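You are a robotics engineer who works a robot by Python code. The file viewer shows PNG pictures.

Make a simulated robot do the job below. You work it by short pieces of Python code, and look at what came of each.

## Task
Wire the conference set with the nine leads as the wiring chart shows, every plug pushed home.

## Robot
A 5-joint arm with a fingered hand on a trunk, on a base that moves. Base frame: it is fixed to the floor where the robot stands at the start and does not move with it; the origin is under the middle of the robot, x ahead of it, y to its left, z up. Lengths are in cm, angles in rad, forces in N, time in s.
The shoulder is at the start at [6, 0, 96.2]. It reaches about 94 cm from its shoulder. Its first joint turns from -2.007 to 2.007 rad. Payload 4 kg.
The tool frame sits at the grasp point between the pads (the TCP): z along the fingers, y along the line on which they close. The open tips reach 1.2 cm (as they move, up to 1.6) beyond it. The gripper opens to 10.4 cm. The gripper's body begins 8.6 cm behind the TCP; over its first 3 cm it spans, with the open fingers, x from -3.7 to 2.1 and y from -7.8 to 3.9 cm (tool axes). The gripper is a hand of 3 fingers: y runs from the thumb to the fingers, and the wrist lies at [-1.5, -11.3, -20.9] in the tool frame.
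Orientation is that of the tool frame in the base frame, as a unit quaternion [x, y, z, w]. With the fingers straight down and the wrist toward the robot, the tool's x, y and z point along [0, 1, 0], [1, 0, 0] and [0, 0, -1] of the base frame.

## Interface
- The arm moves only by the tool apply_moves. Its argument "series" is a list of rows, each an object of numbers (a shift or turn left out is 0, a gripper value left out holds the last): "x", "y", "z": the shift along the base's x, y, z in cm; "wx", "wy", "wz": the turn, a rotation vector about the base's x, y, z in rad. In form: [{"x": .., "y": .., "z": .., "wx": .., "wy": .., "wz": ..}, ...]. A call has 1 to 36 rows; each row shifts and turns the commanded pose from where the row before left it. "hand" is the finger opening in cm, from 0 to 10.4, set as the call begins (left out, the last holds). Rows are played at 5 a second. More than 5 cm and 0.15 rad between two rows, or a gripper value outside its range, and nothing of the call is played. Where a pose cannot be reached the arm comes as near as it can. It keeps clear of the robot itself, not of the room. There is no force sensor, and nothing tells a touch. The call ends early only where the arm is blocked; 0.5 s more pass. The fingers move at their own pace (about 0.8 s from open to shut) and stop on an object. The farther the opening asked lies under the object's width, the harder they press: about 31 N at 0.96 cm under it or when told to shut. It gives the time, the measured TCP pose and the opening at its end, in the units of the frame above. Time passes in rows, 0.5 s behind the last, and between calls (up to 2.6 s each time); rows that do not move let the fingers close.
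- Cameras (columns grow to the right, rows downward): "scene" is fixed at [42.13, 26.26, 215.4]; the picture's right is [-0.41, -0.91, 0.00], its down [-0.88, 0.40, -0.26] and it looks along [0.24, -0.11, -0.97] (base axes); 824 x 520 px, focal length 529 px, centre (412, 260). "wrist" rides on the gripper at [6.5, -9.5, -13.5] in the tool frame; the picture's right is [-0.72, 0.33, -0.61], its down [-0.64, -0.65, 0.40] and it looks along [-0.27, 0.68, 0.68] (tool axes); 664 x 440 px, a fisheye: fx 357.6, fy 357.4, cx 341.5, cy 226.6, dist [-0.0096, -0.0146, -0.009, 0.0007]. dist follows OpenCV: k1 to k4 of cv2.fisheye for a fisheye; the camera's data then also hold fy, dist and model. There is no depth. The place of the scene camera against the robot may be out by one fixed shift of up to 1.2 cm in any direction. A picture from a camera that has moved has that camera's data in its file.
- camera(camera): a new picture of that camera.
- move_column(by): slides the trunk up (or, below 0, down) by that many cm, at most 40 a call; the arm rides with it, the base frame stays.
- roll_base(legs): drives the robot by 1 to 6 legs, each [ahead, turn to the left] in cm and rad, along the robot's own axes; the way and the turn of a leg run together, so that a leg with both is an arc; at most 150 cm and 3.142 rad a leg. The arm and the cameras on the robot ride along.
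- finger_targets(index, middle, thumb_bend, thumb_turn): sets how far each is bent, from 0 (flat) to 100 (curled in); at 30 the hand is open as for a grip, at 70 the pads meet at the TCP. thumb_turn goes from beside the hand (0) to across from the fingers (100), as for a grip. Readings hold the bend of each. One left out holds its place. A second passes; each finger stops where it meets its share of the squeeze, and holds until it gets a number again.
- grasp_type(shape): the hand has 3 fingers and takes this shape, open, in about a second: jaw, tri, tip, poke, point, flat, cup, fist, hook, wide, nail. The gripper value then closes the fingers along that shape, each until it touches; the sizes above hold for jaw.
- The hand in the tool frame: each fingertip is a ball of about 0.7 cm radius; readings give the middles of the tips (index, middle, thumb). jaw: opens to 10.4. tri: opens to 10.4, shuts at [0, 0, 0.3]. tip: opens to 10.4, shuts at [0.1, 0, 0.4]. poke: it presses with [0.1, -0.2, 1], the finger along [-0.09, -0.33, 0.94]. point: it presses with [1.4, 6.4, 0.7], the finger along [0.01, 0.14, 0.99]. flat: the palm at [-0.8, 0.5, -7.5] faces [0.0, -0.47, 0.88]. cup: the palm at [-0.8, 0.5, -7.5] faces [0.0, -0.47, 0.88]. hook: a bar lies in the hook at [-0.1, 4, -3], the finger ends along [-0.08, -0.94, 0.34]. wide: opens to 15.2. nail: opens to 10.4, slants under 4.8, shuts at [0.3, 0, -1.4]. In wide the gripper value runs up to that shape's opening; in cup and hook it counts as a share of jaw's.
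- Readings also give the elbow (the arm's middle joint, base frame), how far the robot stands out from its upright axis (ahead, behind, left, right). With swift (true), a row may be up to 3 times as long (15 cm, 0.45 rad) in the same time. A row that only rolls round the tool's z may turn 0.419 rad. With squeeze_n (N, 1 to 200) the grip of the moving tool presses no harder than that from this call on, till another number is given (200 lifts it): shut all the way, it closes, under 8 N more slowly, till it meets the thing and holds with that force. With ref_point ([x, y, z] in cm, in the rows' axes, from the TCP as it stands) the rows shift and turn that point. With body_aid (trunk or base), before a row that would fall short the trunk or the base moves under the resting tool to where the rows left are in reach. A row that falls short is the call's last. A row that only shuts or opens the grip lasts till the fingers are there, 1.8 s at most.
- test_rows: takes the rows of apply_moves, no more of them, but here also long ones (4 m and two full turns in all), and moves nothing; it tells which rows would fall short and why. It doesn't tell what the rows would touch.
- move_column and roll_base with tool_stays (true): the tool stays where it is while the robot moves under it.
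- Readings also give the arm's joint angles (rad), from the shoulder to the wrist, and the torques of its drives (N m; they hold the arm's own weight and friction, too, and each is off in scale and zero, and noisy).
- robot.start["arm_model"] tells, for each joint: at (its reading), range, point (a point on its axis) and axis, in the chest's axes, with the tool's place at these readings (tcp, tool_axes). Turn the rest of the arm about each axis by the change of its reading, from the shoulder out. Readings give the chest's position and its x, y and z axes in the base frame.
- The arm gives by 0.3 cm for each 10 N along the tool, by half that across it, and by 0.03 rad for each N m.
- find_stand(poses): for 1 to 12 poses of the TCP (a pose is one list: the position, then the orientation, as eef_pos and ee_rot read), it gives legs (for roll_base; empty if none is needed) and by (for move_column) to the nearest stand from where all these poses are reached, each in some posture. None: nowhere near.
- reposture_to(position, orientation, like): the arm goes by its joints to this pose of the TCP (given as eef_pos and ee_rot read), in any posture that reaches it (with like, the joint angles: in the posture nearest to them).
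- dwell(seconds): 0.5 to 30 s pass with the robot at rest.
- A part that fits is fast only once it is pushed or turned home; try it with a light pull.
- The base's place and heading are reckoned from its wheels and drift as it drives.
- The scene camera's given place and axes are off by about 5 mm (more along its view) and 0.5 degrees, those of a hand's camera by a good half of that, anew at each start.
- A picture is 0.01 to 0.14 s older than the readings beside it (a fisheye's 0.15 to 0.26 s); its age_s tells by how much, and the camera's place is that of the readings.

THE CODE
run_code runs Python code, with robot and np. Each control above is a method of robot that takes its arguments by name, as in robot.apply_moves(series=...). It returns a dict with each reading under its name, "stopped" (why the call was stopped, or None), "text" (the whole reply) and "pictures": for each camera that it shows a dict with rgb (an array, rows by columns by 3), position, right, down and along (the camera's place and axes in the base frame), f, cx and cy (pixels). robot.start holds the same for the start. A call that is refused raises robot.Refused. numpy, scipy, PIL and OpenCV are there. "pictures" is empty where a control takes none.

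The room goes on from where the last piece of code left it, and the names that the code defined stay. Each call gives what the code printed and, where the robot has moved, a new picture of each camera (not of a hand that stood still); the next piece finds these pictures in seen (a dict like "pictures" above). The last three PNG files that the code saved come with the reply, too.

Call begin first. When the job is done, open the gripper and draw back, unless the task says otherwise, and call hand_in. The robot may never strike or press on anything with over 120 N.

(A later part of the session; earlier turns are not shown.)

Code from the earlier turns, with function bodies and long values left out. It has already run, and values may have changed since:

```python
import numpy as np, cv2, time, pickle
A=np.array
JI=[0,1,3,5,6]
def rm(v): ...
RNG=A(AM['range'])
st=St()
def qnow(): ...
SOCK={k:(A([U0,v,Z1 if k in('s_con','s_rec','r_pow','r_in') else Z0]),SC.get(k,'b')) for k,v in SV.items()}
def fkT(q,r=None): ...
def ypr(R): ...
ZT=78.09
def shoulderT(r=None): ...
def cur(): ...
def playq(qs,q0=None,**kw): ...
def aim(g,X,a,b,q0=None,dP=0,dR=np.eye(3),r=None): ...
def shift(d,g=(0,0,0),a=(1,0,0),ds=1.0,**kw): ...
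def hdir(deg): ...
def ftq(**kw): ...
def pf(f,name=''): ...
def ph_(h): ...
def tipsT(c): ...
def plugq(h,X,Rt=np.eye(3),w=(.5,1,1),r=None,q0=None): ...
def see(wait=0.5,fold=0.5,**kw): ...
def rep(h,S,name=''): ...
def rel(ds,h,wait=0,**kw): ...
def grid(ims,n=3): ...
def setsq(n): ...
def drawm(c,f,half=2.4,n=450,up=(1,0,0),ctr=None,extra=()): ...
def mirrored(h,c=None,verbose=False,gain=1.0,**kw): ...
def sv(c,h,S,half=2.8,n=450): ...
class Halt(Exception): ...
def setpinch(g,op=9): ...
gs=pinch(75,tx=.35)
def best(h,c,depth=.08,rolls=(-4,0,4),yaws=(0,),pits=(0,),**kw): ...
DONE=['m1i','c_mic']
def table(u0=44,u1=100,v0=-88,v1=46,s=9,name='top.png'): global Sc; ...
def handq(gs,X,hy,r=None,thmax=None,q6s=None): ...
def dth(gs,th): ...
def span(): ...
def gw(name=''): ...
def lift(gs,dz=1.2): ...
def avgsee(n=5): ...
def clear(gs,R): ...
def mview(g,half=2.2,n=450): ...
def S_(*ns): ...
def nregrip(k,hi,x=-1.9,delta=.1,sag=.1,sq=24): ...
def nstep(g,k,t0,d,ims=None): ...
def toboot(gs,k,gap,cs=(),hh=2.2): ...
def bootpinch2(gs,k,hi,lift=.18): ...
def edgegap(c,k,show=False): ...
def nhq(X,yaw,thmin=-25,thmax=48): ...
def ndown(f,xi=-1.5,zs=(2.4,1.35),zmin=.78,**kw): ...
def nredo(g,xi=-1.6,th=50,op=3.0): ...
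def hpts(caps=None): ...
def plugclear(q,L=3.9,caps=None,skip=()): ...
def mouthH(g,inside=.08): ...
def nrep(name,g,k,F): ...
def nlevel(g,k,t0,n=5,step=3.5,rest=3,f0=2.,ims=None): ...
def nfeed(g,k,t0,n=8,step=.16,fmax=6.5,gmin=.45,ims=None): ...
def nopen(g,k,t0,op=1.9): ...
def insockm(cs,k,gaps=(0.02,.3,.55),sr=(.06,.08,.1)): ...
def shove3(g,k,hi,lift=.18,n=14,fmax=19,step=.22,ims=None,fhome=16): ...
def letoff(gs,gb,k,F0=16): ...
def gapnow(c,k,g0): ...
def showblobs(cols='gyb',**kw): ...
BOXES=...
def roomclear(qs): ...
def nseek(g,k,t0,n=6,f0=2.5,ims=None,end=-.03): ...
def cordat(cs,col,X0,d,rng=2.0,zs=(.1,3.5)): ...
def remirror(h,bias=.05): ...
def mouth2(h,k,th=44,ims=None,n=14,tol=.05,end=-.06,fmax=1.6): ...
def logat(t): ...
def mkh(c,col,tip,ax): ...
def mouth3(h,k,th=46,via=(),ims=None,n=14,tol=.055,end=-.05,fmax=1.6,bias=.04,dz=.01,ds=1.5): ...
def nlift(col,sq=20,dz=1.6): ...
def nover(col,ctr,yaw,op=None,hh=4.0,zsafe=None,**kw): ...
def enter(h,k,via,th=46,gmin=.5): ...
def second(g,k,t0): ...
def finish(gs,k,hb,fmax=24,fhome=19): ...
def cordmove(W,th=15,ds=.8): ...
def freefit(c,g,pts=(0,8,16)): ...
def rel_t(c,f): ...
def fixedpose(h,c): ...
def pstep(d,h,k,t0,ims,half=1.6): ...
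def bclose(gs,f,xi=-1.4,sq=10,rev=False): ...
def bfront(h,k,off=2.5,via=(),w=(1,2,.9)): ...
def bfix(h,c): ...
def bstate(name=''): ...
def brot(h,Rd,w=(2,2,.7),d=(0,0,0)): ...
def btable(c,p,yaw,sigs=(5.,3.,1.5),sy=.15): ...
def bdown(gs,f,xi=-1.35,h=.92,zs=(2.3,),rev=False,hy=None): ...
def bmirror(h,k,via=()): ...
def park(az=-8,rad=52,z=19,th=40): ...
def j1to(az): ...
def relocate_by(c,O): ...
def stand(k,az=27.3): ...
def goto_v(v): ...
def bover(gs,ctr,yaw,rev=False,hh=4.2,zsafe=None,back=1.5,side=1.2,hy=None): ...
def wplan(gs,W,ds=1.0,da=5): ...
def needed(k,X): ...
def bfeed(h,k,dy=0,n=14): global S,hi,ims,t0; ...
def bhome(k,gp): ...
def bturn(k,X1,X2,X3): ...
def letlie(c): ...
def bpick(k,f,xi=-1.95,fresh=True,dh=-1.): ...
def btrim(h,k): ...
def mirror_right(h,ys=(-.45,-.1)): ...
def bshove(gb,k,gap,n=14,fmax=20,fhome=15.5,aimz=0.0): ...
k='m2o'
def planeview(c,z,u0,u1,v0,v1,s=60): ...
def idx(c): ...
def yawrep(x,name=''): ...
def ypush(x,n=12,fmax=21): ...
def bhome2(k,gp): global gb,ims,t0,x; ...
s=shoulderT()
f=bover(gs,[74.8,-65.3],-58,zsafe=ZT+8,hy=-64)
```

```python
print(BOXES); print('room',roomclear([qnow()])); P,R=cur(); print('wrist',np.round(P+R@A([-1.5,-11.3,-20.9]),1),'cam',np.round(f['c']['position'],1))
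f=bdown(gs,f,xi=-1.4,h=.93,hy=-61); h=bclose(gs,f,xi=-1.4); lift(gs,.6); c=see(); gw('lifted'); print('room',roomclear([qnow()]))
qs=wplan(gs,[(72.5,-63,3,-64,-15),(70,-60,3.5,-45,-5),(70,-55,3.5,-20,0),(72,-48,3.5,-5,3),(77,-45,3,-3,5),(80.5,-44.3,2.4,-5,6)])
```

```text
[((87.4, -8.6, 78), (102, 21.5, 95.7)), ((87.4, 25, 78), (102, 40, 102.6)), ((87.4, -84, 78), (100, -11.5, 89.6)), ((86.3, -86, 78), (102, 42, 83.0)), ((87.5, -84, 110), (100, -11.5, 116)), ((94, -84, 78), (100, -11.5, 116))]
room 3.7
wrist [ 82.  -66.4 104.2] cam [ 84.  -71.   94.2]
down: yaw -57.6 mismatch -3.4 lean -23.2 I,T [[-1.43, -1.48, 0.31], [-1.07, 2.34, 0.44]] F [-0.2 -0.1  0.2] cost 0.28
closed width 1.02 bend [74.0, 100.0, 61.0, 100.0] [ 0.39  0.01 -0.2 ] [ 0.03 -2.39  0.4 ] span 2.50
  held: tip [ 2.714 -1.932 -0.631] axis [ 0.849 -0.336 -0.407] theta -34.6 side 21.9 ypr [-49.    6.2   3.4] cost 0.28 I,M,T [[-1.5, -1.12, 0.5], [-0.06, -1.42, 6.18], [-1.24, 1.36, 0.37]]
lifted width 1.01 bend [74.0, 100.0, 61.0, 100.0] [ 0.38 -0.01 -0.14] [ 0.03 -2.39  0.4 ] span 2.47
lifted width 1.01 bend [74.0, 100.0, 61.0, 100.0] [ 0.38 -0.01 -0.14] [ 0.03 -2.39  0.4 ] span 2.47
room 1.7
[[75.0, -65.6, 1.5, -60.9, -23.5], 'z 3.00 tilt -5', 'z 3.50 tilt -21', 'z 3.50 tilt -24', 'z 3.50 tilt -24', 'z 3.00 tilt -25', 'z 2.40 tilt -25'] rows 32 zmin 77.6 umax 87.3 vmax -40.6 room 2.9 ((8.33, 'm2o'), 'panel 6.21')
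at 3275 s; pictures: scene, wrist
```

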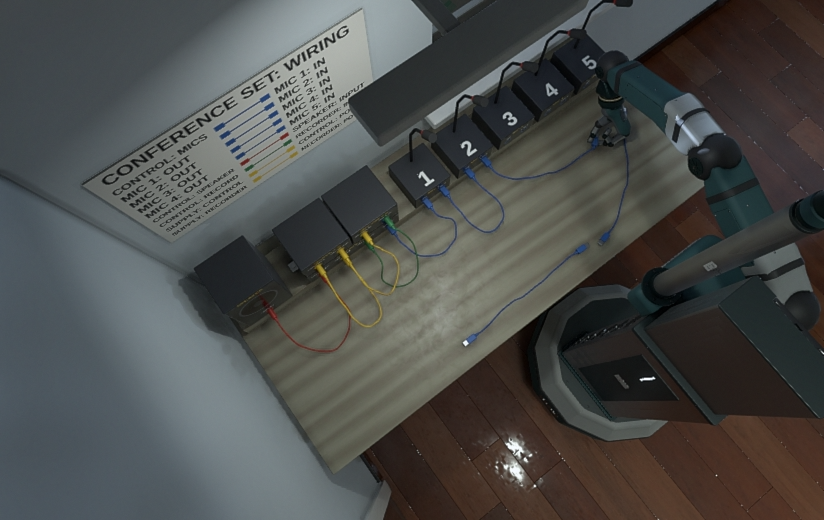

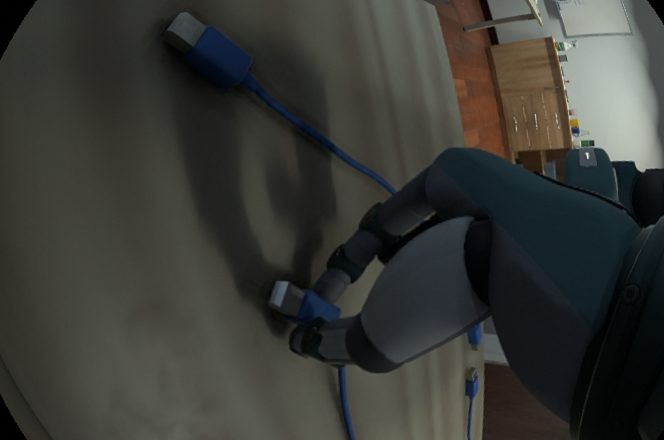

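```python
playq(wplan(gs,[(72.5,-63,3,-64,-15),(70,-60,3.5,-45,-5),(70,-55,3.5,-22,0)])); c=see(); gw('half')
if span()<1.9: raise Halt('lost')
playq(wplan(gs,[(72,-48,3.5,-8,3),(77,-45,3,-8,5),(80.3,-44.3,2.4,-8,6)])); c=see(); gw('staged'); h=best(h,c,pits=(0,10,-10),depth=.05); ph_(h); drawm(c,h).save('fit.png'); table(46,92,-88,-14,s=14)
```

```text
[[75.0, -65.6, 1.5, -60.9, -23.5], 'z 3.00 tilt -5', 'z 3.50 tilt -21', 'z 3.50 tilt -24'] rows 14 zmin 78.4 umax 86.3 vmax -51.5 room 2.9 ((22.36, 'm2o'), 'panel 16.54')
half width 1.01 bend [74.0, 100.0, 61.0, 100.0] [ 0.38 -0.01 -0.14] [ 0.03 -2.39  0.4 ] span 2.47
[[69.9, -55.0, 3.5, -22.1, 0.0], 'z 3.50 tilt -25', 'z 3.00 tilt -25', 'z 2.40 tilt -25'] rows 18 zmin 77.6 umax 87.0 vmax -40.6 room 6.2 ((8.36, 'm2o'), 'panel 6.46')
staged width 1.01 bend [74.0, 100.0, 61.0, 100.0] [ 0.38 -0.01 -0.14] [ 0.03 -2.39  0.4 ] span 2.47
  held: tip [ 2.758 -1.823 -0.529] axis [ 0.922 -0.269 -0.278] theta -25.0 side 25.0 ypr [-10.7  27.9  28.9] cost 0.35 I,M,T [[-1.48, -1.13, 0.18], [-0.9, -1.24, 6.06], [-1.32, 1.32, 0.06]]
at 3283 s; pictures: scene, wrist, fit.png, top.png
```

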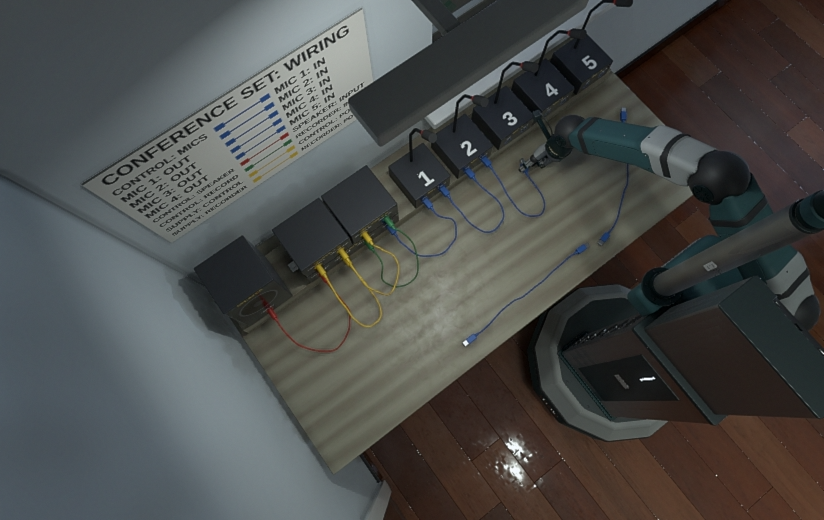

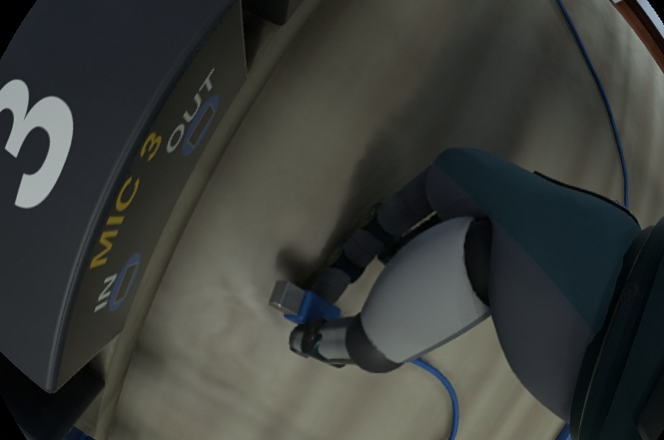

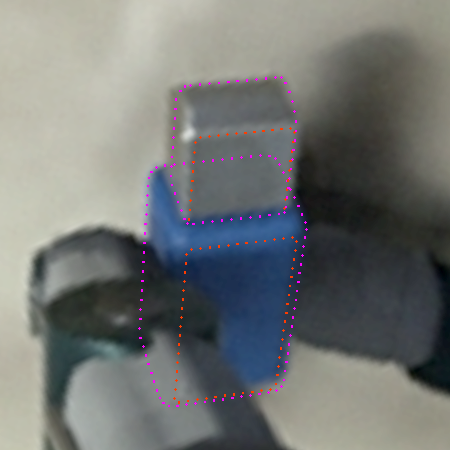

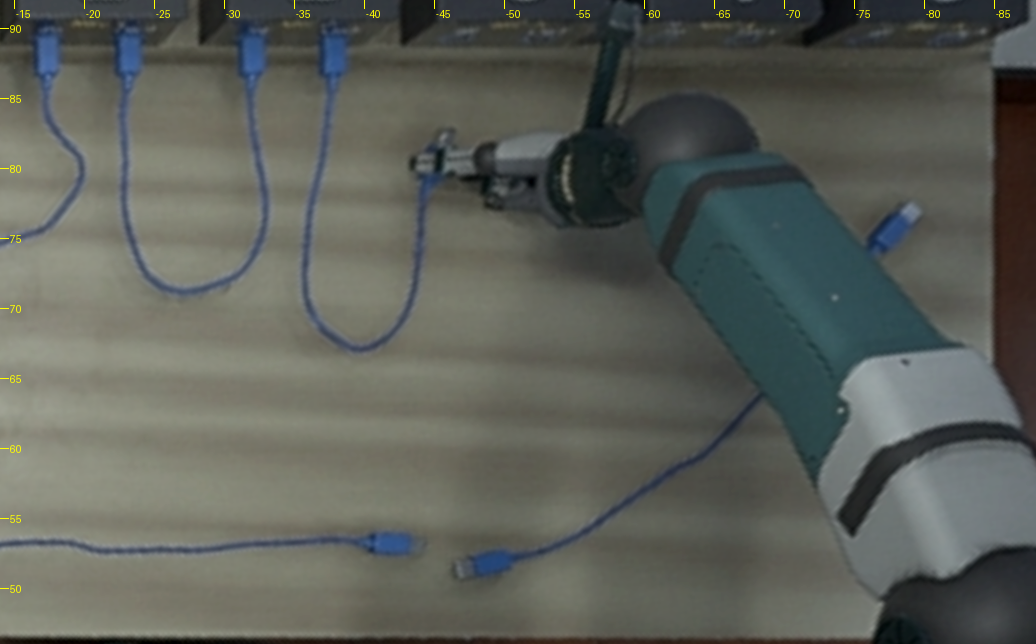

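```python
def bstage(u,v,hd=-3):
    playq(wplan(gs,[(u,v,1.45,hd,3)],ds=.4)); c=see(); gw('low'); G=tipsT(c)[[0,2]].mean(0)
    setsq(200); ftq(thumb_bend=gs['tb']-8); shift([-.3,-.5,.8],g=gs['g'],a=gs['y'],ds=.4); shift([-1,0,1.8],g=gs['g'],a=gs['y'],ds=.6); c=see()
    f=btable(c,G+hdir(hd)*1.4,hd,sigs=(8.,5.,3.,1.5),sy=.25); f['c']=c; pf(f); drawm(c,f).save('fit.png'); return f
f=bstage(80.5,-44.2)
```

```text
[[80.3, -44.5, 2.6, -8.1, 6.0], 'z 1.72 tilt -24'] rows 4 zmin 76.9 umax 88.1 vmax -40.4 room 5.0 ((8.36, 'm2o'), 'panel 5.94')
low width 1.0 bend [74.0, 100.0, 61.0, 100.0] [ 0.35 -0.03 -0.35] [ 0.19 -2.46  0.38] span 2.54
 front [ 81.777 -43.787  78.693] ypr [5.1 0.1 0. ] n 2307 cost 0.60 sd [0.002 0.002 0.002] [0.2 0.2 0.1]
at 3289 s; pictures: scene, wrist, fit.png
```

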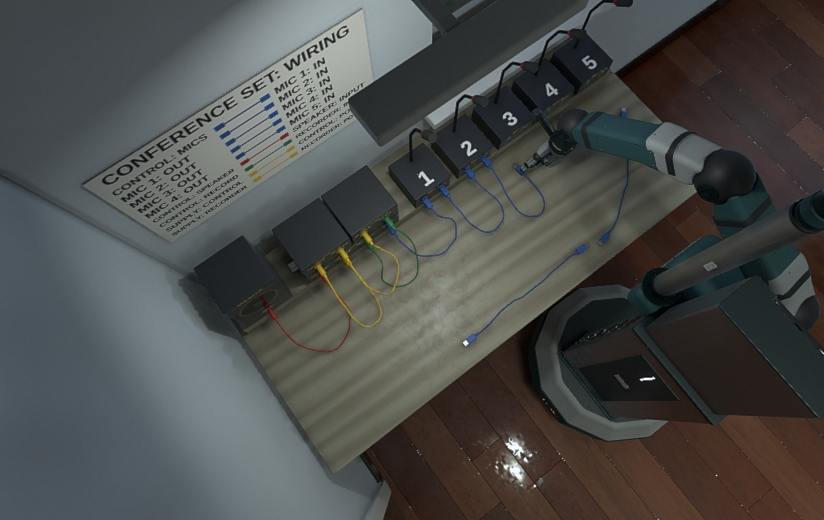

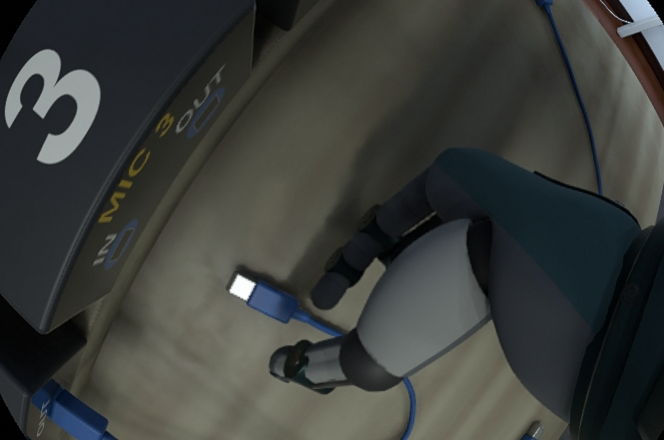

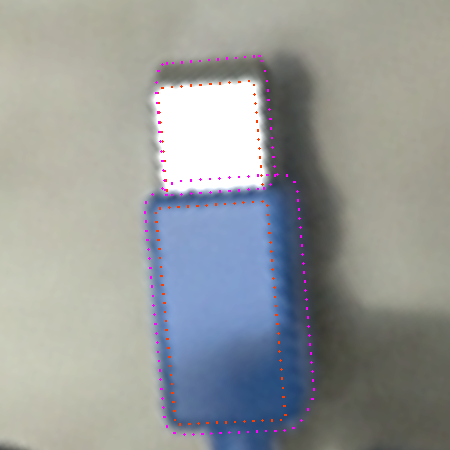

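```python
park(az=-20); c=stand(k); S=SOCK[k][0]; h=bpick(k,f,fresh=True)
```

```text
rows 14 zmin 82.3 umax 85.7 vmax -40.9 5.0
relocate 6 rings: shift [-0.111 -0.184] turn deg 0.11 dz -0.05 rms 0.13
relocate 8 rings: shift [-0.013  0.007] turn deg -0.01 dz -0.04 rms 0.13
base [17.5 -3.2] -89.7 J1 [ 17.4  -9.4 106.3]
hand heading -2.8, plug 5.1
over: q [-0.996  0.991  1.565 -0.361  1.285] lean 50.2 mismatch 0.0
 front [ 81.755 -43.792  78.695] ypr [ 2.2  0.1 -0.1] n 2052 cost 0.36 sd [0.008 0.005 0.002] [0.2 0.2 0.3]
down: yaw 4.6 mismatch -7.4 lean 48.7 I,T [[-2.22, -1.51, 0.47], [-1.85, 2.36, 0.56]] F [-0.6  0.3  0.4] cost 0.21
closed width 1.02 bend [74.0, 100.0, 61.0, 99.0] [ 0.76 -0.24 -0.28] [ 0.39 -2.69  0.39] span 2.57
  held: tip [ 2.302 -0.967  2.683] axis [0.691 0.066 0.719] theta 43.1 side 26.0 ypr [ 1.2  4.5 -1.5] cost 0.26 I,M,T [[-1.84, -1.11, 0.73], [-7.06, -1.48, 3.36], [-1.78, 1.45, 0.51]]
up width 1.0 bend [73.0, 100.0, 68.0, 99.0] [ 0.89  0.07 -0.1 ] [ 0.39 -2.37  0.48] span 2.56
  held: tip [ 2.319 -1.076  2.734] axis [ 0.66  -0.009  0.751] theta 42.9 side 29.0 ypr [ 5.9  2.6 -2.2] cost 0.19 I,M,T [[-1.78, -1.26, 0.55], [-7.3, -0.91, 3.11], [-1.65, 1.28, 0.31]]
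at the socket [5.5 0.6 3. ] ((6.04, 'm2o'), 'panel 3.72')
at 3311 s; pictures: scene, wrist, fit.png
```

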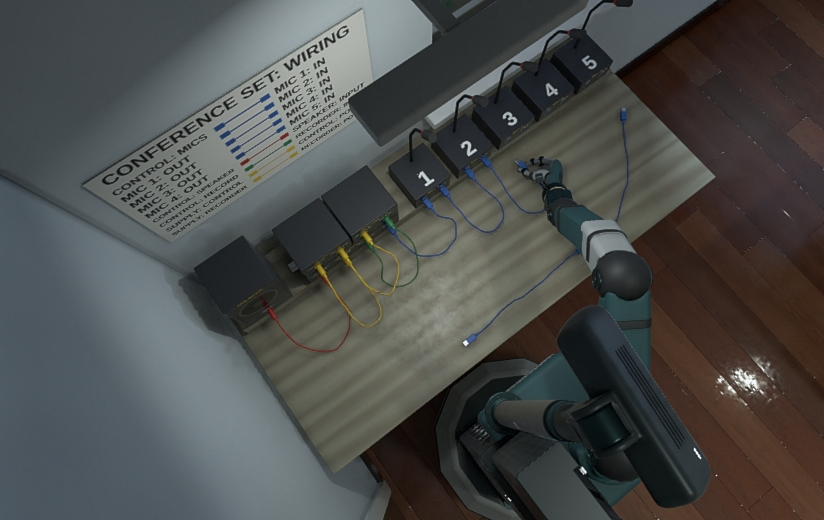

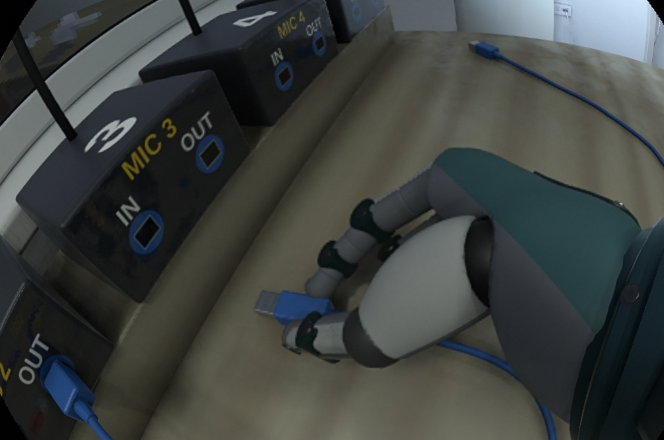

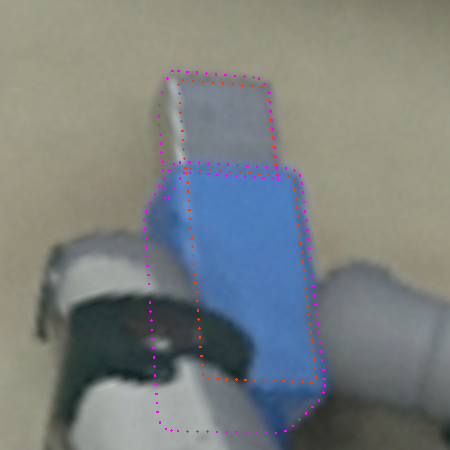

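```python
dv=9.5; rel([[-.4,-2.4,.6]]*3,h); goto_v(shoulderT()[1]+dv); c=see(); gw(); h=best(h,c,depth=.03); ph_(h); h['res']=plugq(h,S-[.5,0,0],w=(1,2,.9),q0=qnow())[2]; print('trimmed',np.round(h['res'],1))
if st.r['grip_width']<.9 or np.abs(h['res']).max()>4.5: raise Halt('res')
h=bmirror(h,k,via=[(83,S[1]-.5,84)])
```

```text
relocate 4 rings: shift [0.029 0.051] turn deg -0.03 dz -0.06 rms 0.07
relocate 4 rings: shift [0.122 0.099] turn deg -0.10 dz -0.08 rms 0.03
base [17.6  6.9] -90.1 J1 [ 17.5   0.4 106.2]
 width 1.0 bend [73.0, 100.0, 68.0, 99.0] [ 0.89  0.07 -0.1 ] [ 0.39 -2.37  0.48] span 2.56
  held: tip [ 2.358 -1.122  2.711] axis [ 0.671 -0.026  0.741] theta 40.4 side 27.3 ypr [  6.7   3.6 -14.7] cost 0.20 I,M,T [[-1.79, -1.28, 0.49], [-7.26, -1.0, 3.16], [-1.64, 1.27, 0.38]]
trimmed [0.9 0.1 0.5]
[0.3 0.  0.2] rows 5 zmin 80.7 umax 82.6 vmax -30.7 9.7 ((6.22, 'm2o'), 'panel 5.94')
 width 1.0 bend [73.0, 100.0, 68.0, 99.0] [ 0.89  0.07 -0.1 ] [ 0.39 -2.37  0.48] span 2.56
 tip-socket [-2.51 -0.19  0.07] ypr [-1.9  1.5 -3.2] tipH [ 2.41 -1.01  2.65] cost 0.24 tq [  0.76 -15.78  -5.22  -1.28] rings 3
   mirror e 0.07 contrast 6 text -1 at z 88.62 [ 9  9  9  9  8  7  7  7  9 12 11  7  6  5  5  5  5  5  5  5  5]
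 tip-socket [-0.93  0.03 -0.11] ypr [-1.3 -1.7  3. ] tipH [ 2.36 -0.98  2.73] cost 0.22 tq [  0.81 -16.5   -5.39  -1.2 ] rings 2
   mirror e 0.00 contrast 8 text -0 at z 88.52 [ 9  9  8  7  6  6  7 10 13 13  9  7  5  5  5  5  5  5  5  5  5]
 tip-socket [-0.71  0.07  0.04] ypr [-0.5  1.3  3.5] tipH [ 2.45 -1.03  2.72] cost 0.23 tq [  0.79 -16.33  -5.48  -1.19] rings 3
at 3320 s; pictures: scene, wrist, fit.png
```

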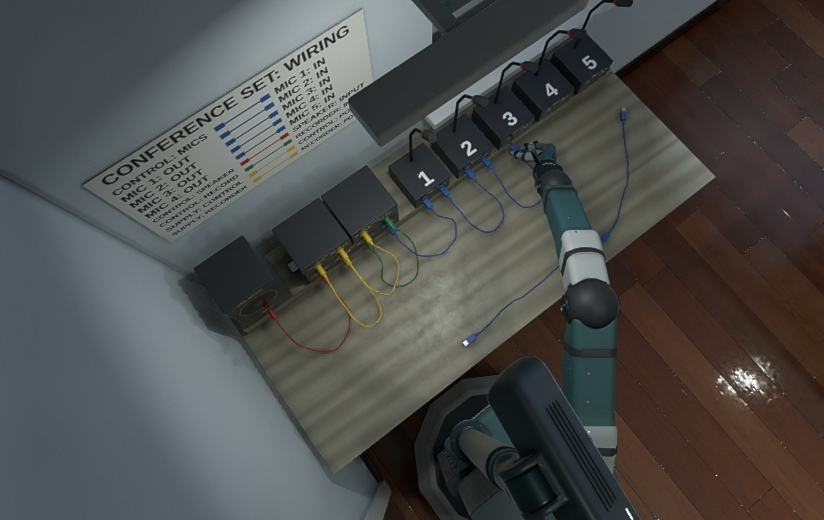

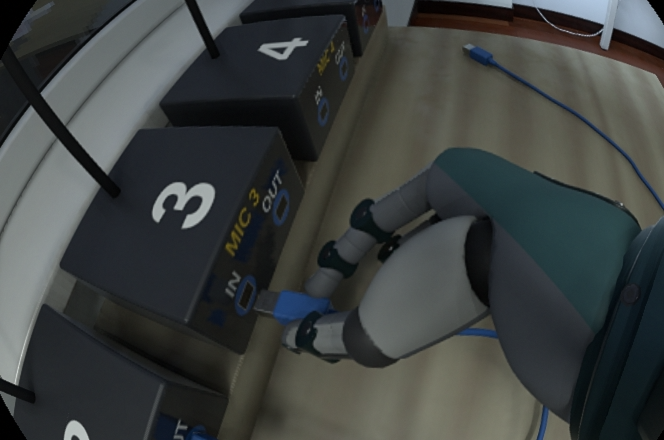

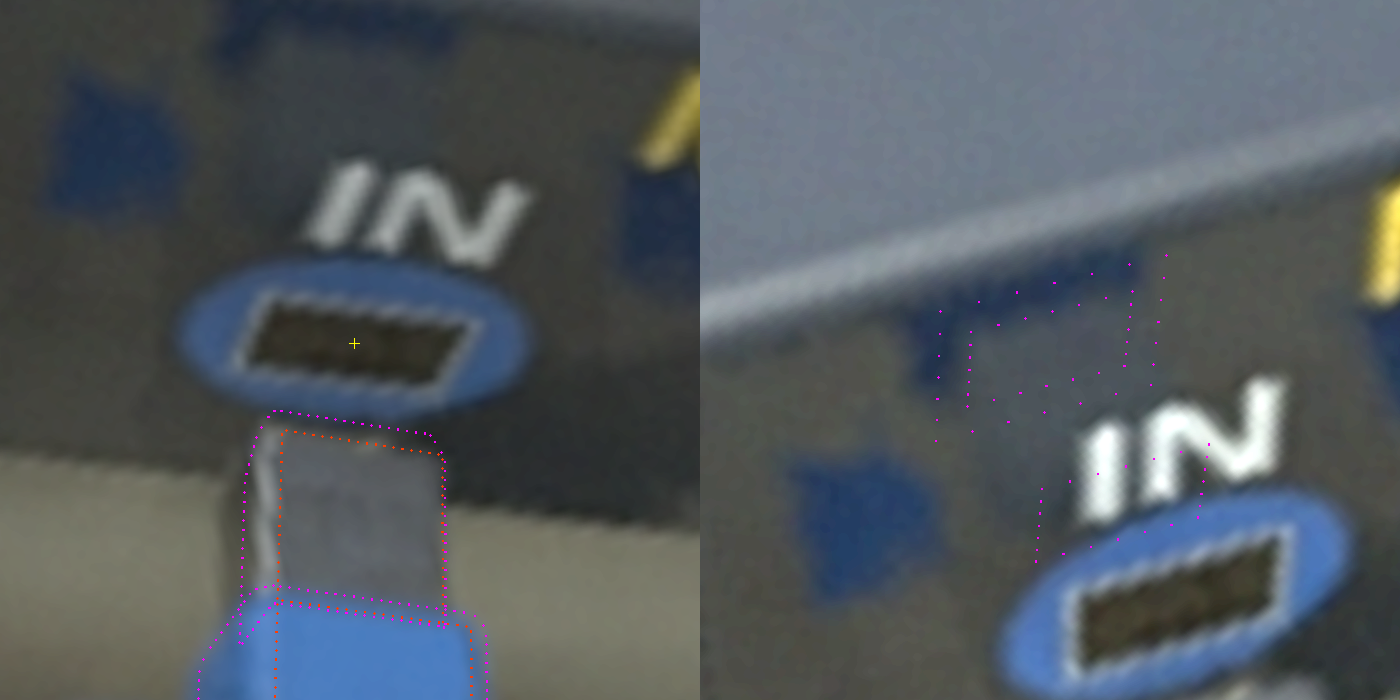

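```python
c=h['c']; print('now',np.round(ypr(h['R']),1),'by lifted fit',np.round(ypr(c['R']@st.h['Rh']),1), np.round(ypr(st.h['Rh'].T@h['Rh']),1))
S_('mirrored','fixed','best','creep')
ims=[]
for rl in (0,5,10):
    g=dict(h); g['R']=h['R']@rm([np.radians(rl),0,0]); g['p']=h['p']+(h['R']-g['R'])@A([0,0,.6]); ims.append(drawm(c,g))
grid(ims,3).save('a.png')
```

```text
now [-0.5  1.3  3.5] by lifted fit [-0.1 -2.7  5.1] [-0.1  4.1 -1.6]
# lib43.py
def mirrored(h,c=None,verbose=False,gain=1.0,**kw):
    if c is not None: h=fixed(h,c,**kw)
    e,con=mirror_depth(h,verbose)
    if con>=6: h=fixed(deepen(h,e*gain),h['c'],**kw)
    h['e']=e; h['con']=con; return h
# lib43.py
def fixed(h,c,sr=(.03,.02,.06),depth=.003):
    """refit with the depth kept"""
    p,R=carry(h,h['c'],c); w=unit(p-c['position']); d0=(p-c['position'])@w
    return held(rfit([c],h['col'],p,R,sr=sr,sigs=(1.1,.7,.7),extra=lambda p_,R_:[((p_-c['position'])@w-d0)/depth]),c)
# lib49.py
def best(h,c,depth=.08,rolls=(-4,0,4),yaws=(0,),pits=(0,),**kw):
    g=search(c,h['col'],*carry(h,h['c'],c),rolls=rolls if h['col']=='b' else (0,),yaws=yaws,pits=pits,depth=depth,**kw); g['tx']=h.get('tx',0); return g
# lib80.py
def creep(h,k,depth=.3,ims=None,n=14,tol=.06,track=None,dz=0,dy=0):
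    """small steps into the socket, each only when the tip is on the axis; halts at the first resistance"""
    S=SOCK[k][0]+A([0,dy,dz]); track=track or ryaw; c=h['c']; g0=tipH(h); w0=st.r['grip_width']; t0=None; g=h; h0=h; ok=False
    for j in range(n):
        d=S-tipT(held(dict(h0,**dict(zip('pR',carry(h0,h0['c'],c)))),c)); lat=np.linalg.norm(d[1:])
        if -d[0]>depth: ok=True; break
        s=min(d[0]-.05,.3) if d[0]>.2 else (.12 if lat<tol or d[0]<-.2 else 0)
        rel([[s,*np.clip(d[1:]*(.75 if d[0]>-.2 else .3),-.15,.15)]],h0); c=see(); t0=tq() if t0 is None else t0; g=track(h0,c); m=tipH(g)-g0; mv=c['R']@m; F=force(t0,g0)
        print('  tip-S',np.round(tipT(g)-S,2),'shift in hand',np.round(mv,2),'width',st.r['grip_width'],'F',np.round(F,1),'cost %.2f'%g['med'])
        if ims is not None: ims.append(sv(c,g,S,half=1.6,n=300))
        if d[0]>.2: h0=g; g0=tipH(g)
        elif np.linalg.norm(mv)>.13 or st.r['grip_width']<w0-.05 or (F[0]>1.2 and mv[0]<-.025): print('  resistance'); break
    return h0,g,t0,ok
at 3320 s; pictures: a.png
```

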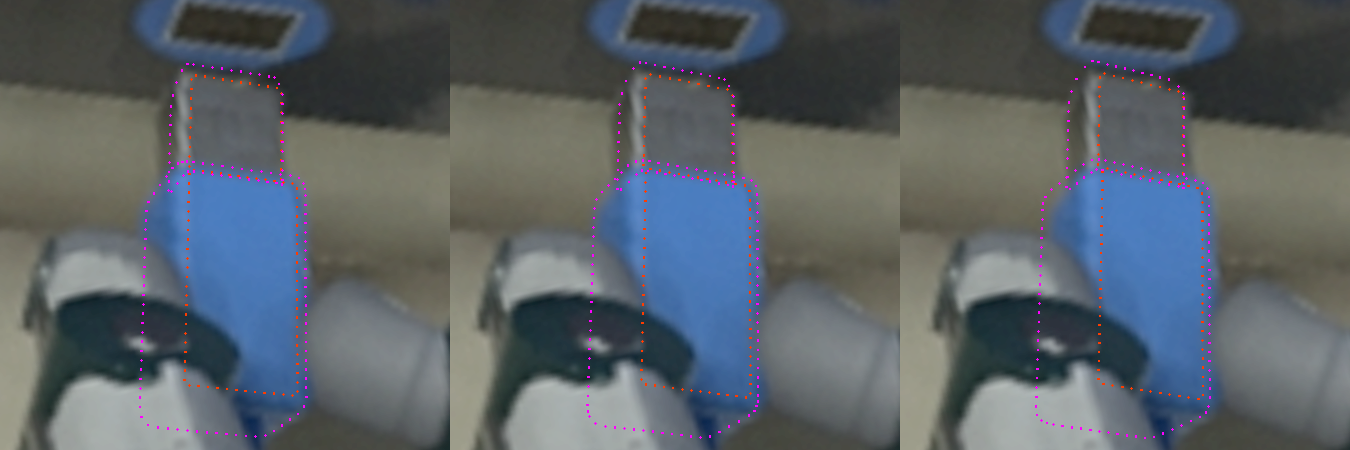

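```python
brot(h,rm([np.radians(-4.5),0,0])); c=avgsee(3); h=mirrored(h,c,True,sr=(.015,.012,.04)); rep(h,S); h['tx']=gs['tx']; print(mirror_right(h)[:2])
grid([sv(c,h,S,half=2.2,n=700),mview(h,2.2,700)],2).save('fit.png')
```

```text
turn [-4.3 -0.3  3. ]
   mirror e -0.05 contrast 10 text -1 at z 88.48 [ 9  9  8  7  7  7 10 14 15 12  9  6  5  5  5  5  5  5  5  5  5]
 tip-socket [-0.73  0.08  0.14] ypr [ 2.6  2.5 -1.3] tipH [ 2.47 -1.05  2.66] cost 0.22 tq [  0.85 -16.28  -5.5   -1.21] rings 3
(0.02589670553666583, np.float64(10.477549792067292))
at 3322 s; pictures: scene, wrist, fit.png
```

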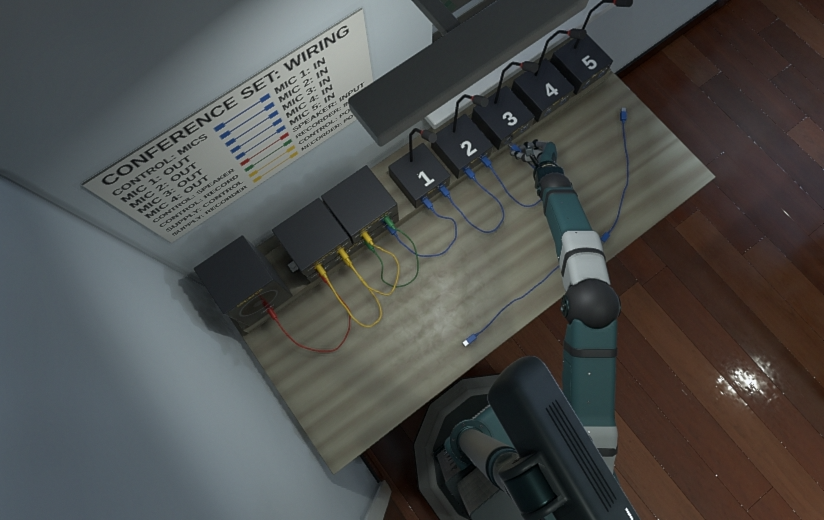

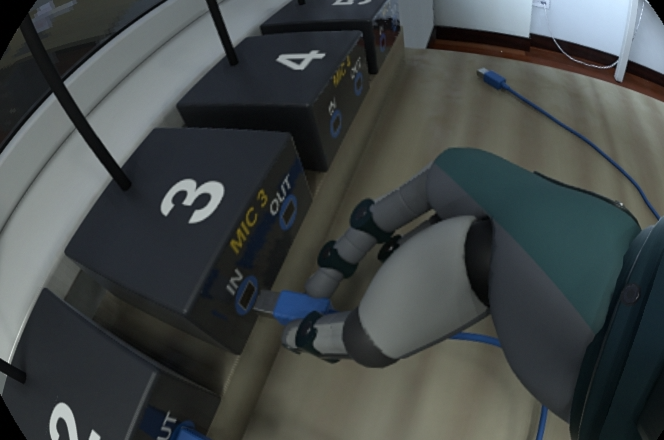

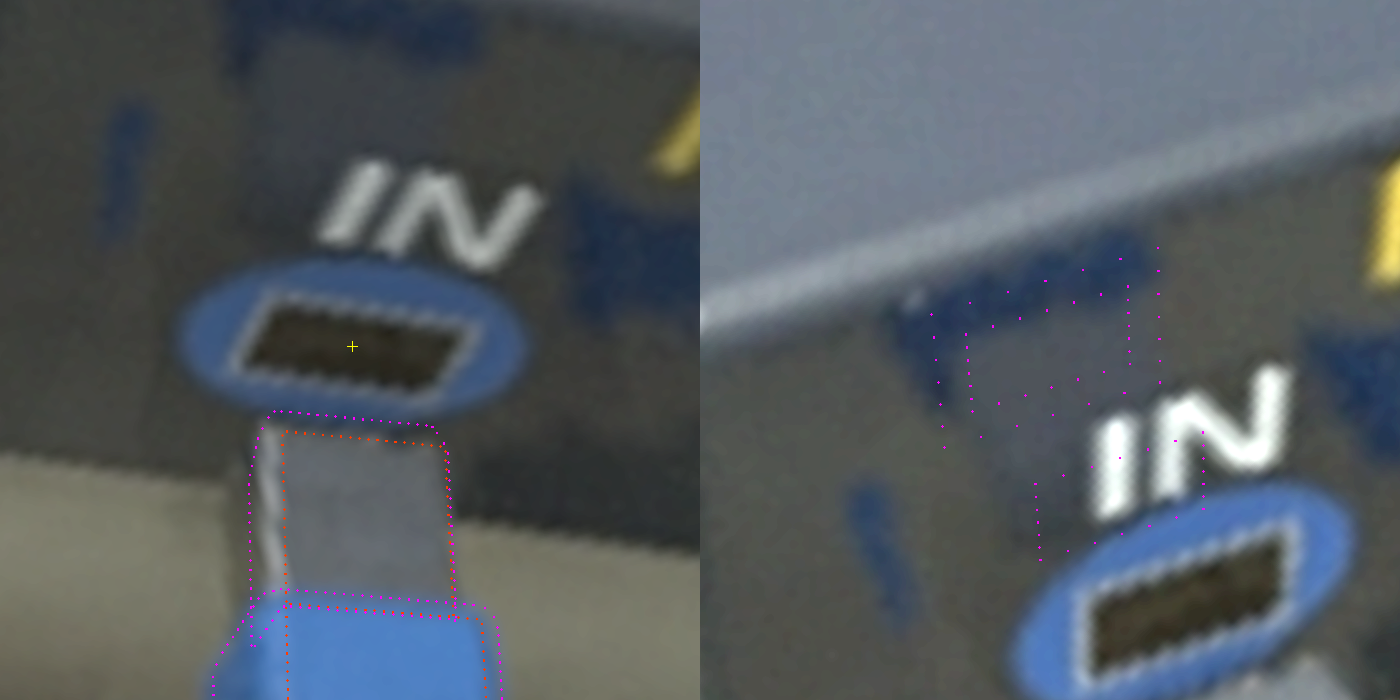

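```python
gp=bfeed(h,k,dy=-.035)
```

```text
tip-S [-0.45  0.08  0.05] shift in hand [0.02 0.   0.04] width 1.0 F [ 0. -0.  0.] cost 0.23
  tip-S [-0.13 -0.02 -0.02] shift in hand [-0.01 -0.    0.01] width 1.0 F [ 0.4 -0.3 -0.3] cost 0.22
  tip-S [-0.04 -0.05  0.07] shift in hand [0.02 0.02 0.04] width 1.0 F [ 0.3 -0.2 -0.1] cost 0.26
  tip-S [-0.1  -0.    0.03] shift in hand [0.01 0.   0.03] width 1.0 F [ 0.9 -0.7 -0.5] cost 0.27
  tip-S [0.04 0.03 0.04] shift in hand [ 0.   -0.01  0.02] width 1.0 F [-0.2  0.1  0.2] cost 0.23
  tip-S [ 0.15 -0.09 -0.1 ] shift in hand [-0.03 -0.02 -0.03] width 1.0 F [ 0.3 -0.2 -0.1] cost 0.23
start gap 1.26 F [ 0.1 -0.2 -0. ] fingers on body -1.64 w 1.0
push gap 1.07 F [ 0.5  0.1 -0.1] fingers on body -1.74 w 1.0
push gap 1.02 F [ 2.4  0.7 -0.3] fingers on body -1.69 w 0.99
push gap 0.89 F [ 3.6  1.  -0.2] fingers on body -1.67 w 0.99
push gap 0.67 F [ 2.6  0.4 -0.3] fingers on body -1.69 w 0.99
push gap 0.62 F [ 4.5  0.3 -0.6] fingers on body -1.65 w 0.99
push gap 0.54 F [ 5.7  0.8 -0.5] fingers on body -1.62 w 0.99
push gap 0.51 F [ 6.9  1.  -0.6] fingers on body -1.68 w 0.99
push gap 0.48 F [ 7.9  0.9 -0.5] fingers on body -1.54 w 0.99
push gap 0.44 F [ 7.7 -0.8 -0.6] fingers on body -1.41 w 0.9
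push gap 0.42 F [ 7.5 -0.8 -0. ] fingers on body -1.31 w 0.91
at 3339 s; pictures: scene, wrist, push.png
```

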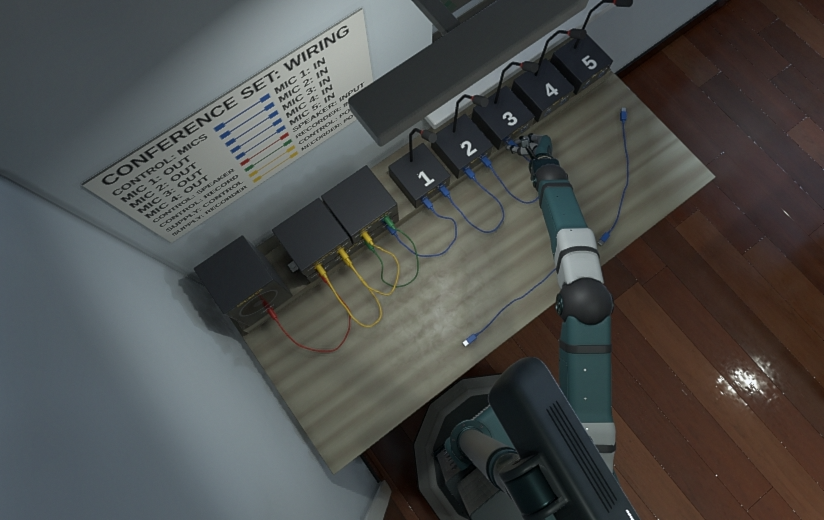

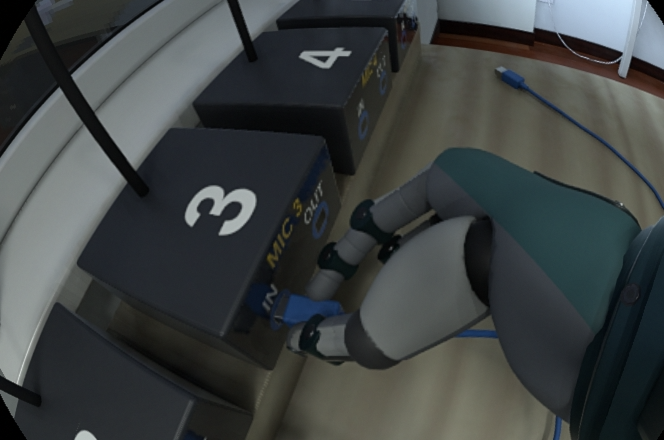

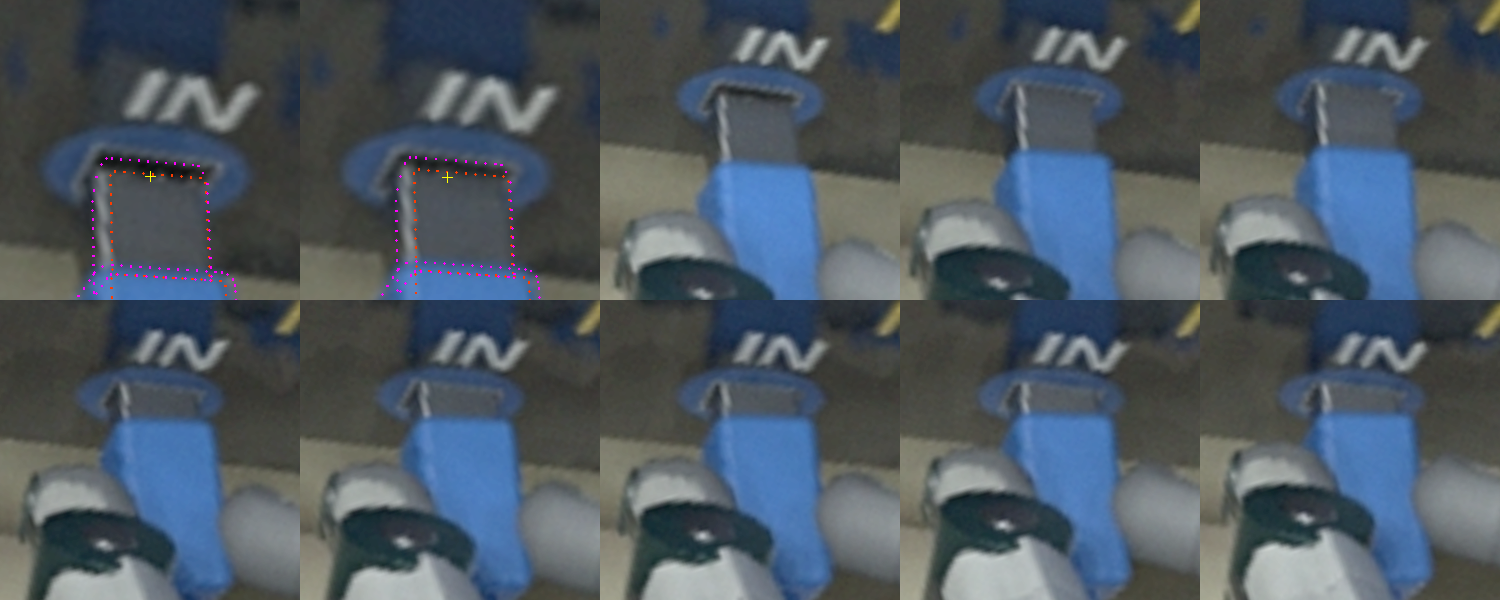

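```python
hv=bhome2(k,gp)
```

```text
free gap 0.45 ypr [-4.3 -1.7 -1.5] cost 0.17 I,T [[-3.78, -1.88, 0.43], [-4.06, 1.43, -0.58]] 
  boot span 1.78
pinched gap 0.51 ypr [ 2.8 -1.4 -4.5] cost 0.23 I,T [[-3.71, -0.6, 0.46], [-3.35, 0.9, -0.43]] 
side mid [-4.05 -0.07 -0.05] span 1.60 F [ 0.1  0.  -0.7] gap 0.50 ypr [ 2.  -1.  -3.7] cost 0.21
side mid [-4.03  0.1  -0.06] span 1.62 F [-1.5  0.5  0.1] gap 0.44 ypr [ 0.4 -0.1 -3.8] cost 0.20
side mid [-4.06  0.17 -0.08] span 1.62 F [-3.2  0.5 -0.3] gap 0.45 ypr [-0.6  0.  -3.5] cost 0.21
push e0.51 mid [-3.98  0.09 -0.02] span 1.62 F [5.1 0.8 0.3] gap 0.49 ypr [-0.  -1.2 -4.8] cost 0.20
push e0.51 mid [-3.97  0.15 -0.07] span 1.65 F [8.4 1.4 0.4] gap 0.44 ypr [-0.1 -0.5 -4. ] cost 0.22
push e0.45 mid [-3.88  0.14 -0.02] span 1.58 F [10.8  1.5  0.1] gap 0.41 ypr [-0.4 -0.4 -5. ] cost 0.23
push e0.16 mid [-3.54  0.12 -0.02] span 1.58 F [ 9.2  0.6 -0.3] gap -0.01 ypr [ 1.3  1.8 -5.4] cost 0.15
push e0.03 mid [-3.42  0.13  0.02] span 1.58 F [11.8  2.4 -0.4] gap -0.09 ypr [ 2.   2.6 -5.2] cost 0.19
push e0.01 mid [-3.41  0.19  0.01] span 1.63 F [17.7  4.9  0.6] gap -0.08 ypr [ 1.2  2.  -6. ] cost 0.19
m3i edge (0.048241009199552716, np.float64(15.397288514346705))
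home? m3i gap -0.10 ypr [ 0.3  0.5 -1.9] cost 0.16 I,T [[-6.27, -0.21, 5.28], [-6.54, 4.01, 4.49]]
at 3370 s; pictures: scene, wrist, push.png, home.png
```

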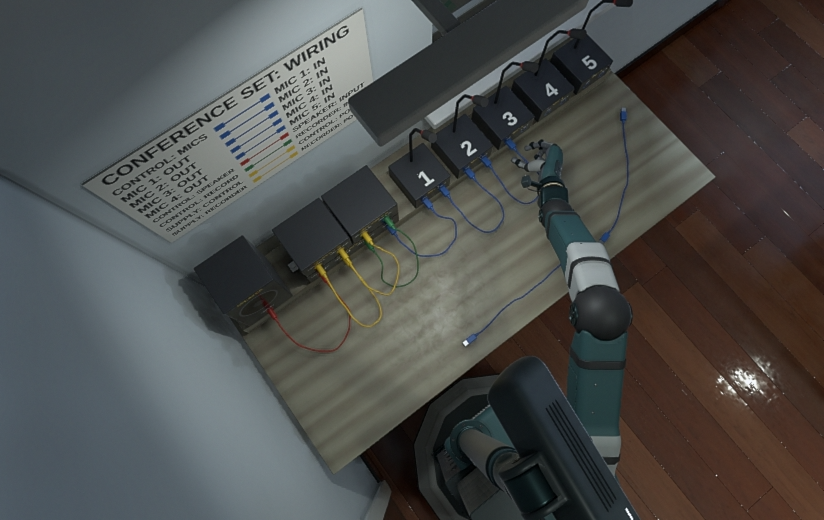

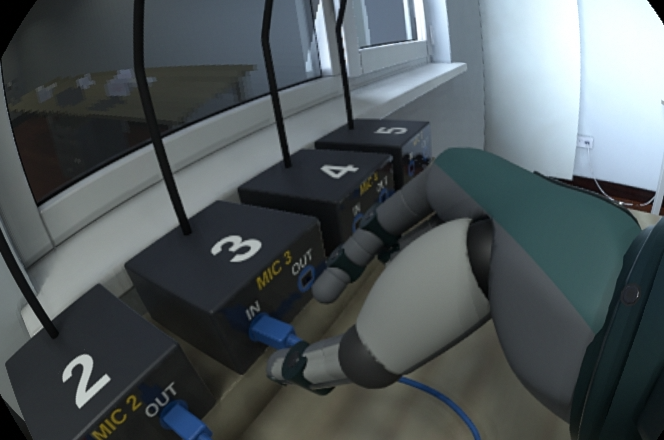

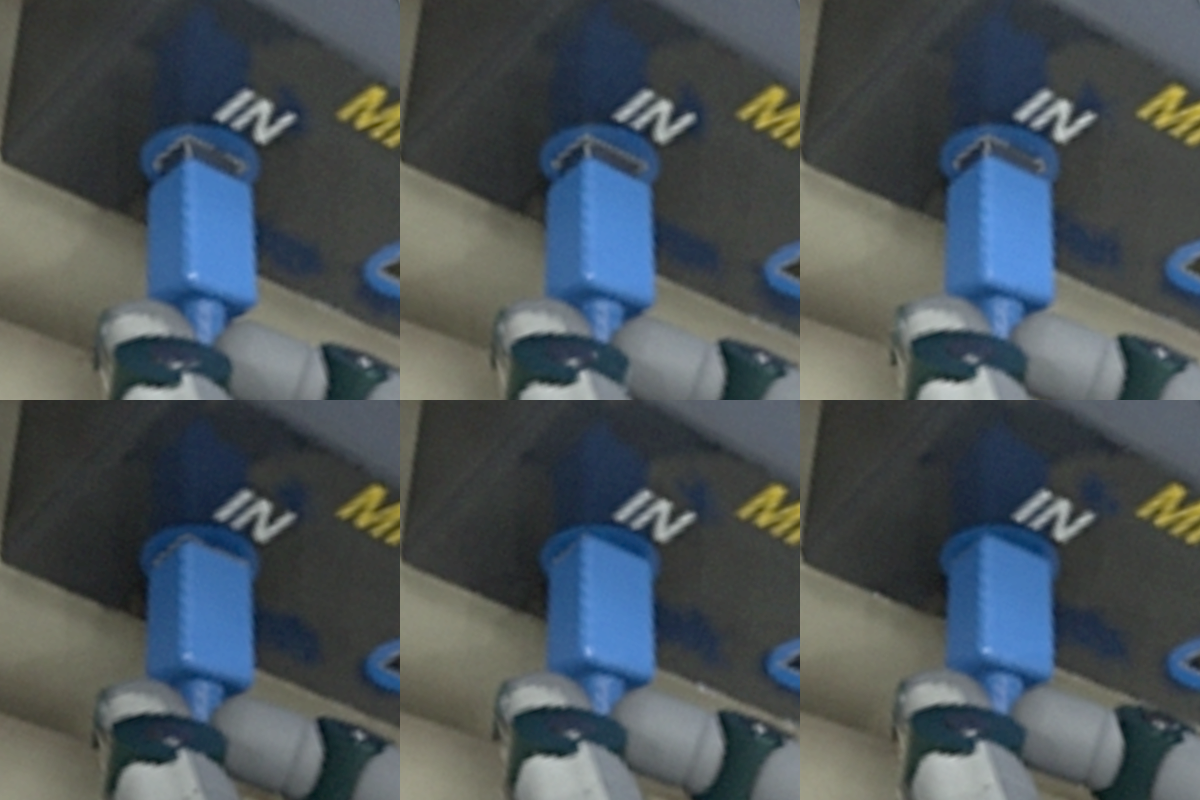

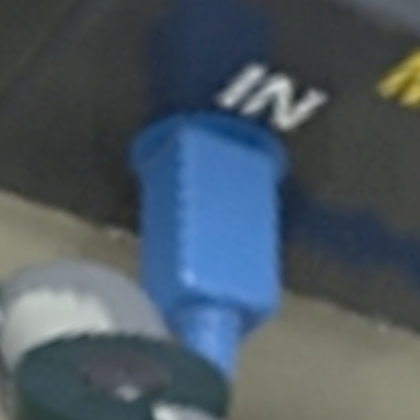

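```python
DONE.append(k); park(az=-12); table(46,92,-88,0,s=13); k='m3o'; S=SOCK[k][0]; s=shoulderT(); S_('pivotplan','levelq','fly','lift','release')
for j1 in (-10,-15,-20,-25,-30,-35):
    dv=j1-s[1]; q1,e,th,y2=handq(gs,A([51.8,-49-dv,ZT+.95]),100); print(j1,'e %.2f lean %.0f ->%.0f'%(e,th,y2),np.round(q1[JI],2))
```

```text
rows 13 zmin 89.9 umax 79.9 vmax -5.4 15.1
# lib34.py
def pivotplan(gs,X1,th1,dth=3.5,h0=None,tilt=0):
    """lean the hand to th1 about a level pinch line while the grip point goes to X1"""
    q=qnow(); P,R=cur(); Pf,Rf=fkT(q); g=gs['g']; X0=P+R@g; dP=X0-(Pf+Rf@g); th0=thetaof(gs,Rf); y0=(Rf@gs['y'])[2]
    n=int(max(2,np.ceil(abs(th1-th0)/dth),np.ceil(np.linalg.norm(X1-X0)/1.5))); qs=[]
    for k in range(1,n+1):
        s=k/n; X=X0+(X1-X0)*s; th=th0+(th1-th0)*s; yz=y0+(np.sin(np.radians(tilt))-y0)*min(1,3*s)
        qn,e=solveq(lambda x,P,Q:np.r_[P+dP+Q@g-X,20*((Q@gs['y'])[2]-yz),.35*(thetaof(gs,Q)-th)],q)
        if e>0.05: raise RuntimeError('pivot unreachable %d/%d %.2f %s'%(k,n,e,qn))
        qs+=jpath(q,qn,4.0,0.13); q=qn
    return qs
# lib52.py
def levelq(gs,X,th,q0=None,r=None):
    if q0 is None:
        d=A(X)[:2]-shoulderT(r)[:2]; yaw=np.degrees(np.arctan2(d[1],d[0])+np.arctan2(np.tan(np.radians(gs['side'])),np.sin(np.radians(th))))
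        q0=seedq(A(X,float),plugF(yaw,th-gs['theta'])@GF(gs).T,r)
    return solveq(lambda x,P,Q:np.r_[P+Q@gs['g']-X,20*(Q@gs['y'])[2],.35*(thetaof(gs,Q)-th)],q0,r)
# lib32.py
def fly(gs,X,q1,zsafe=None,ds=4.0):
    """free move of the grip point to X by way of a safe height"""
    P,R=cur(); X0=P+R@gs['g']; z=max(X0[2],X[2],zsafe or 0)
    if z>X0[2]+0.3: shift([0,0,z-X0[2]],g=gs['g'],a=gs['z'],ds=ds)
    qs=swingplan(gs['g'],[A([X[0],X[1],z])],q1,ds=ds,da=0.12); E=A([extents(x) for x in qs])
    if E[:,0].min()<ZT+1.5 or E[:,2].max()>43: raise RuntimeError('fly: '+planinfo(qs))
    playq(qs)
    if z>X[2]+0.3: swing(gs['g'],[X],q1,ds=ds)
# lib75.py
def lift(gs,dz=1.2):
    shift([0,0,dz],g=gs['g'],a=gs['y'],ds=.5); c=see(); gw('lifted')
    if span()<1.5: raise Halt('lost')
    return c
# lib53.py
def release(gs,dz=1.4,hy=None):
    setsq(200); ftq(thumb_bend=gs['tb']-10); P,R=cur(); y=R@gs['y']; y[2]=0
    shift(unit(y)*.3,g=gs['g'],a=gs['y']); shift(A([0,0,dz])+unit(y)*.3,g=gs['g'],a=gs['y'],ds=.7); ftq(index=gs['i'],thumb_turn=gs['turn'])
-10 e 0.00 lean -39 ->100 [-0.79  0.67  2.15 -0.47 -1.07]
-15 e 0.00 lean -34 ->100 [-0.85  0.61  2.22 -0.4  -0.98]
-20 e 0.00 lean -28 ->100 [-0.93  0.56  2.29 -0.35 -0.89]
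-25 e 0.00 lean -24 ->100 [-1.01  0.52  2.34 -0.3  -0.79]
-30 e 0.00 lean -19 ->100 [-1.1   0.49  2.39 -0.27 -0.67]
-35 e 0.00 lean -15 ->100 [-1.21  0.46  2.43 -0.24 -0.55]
at 3374 s; pictures: scene, wrist, top.png
```

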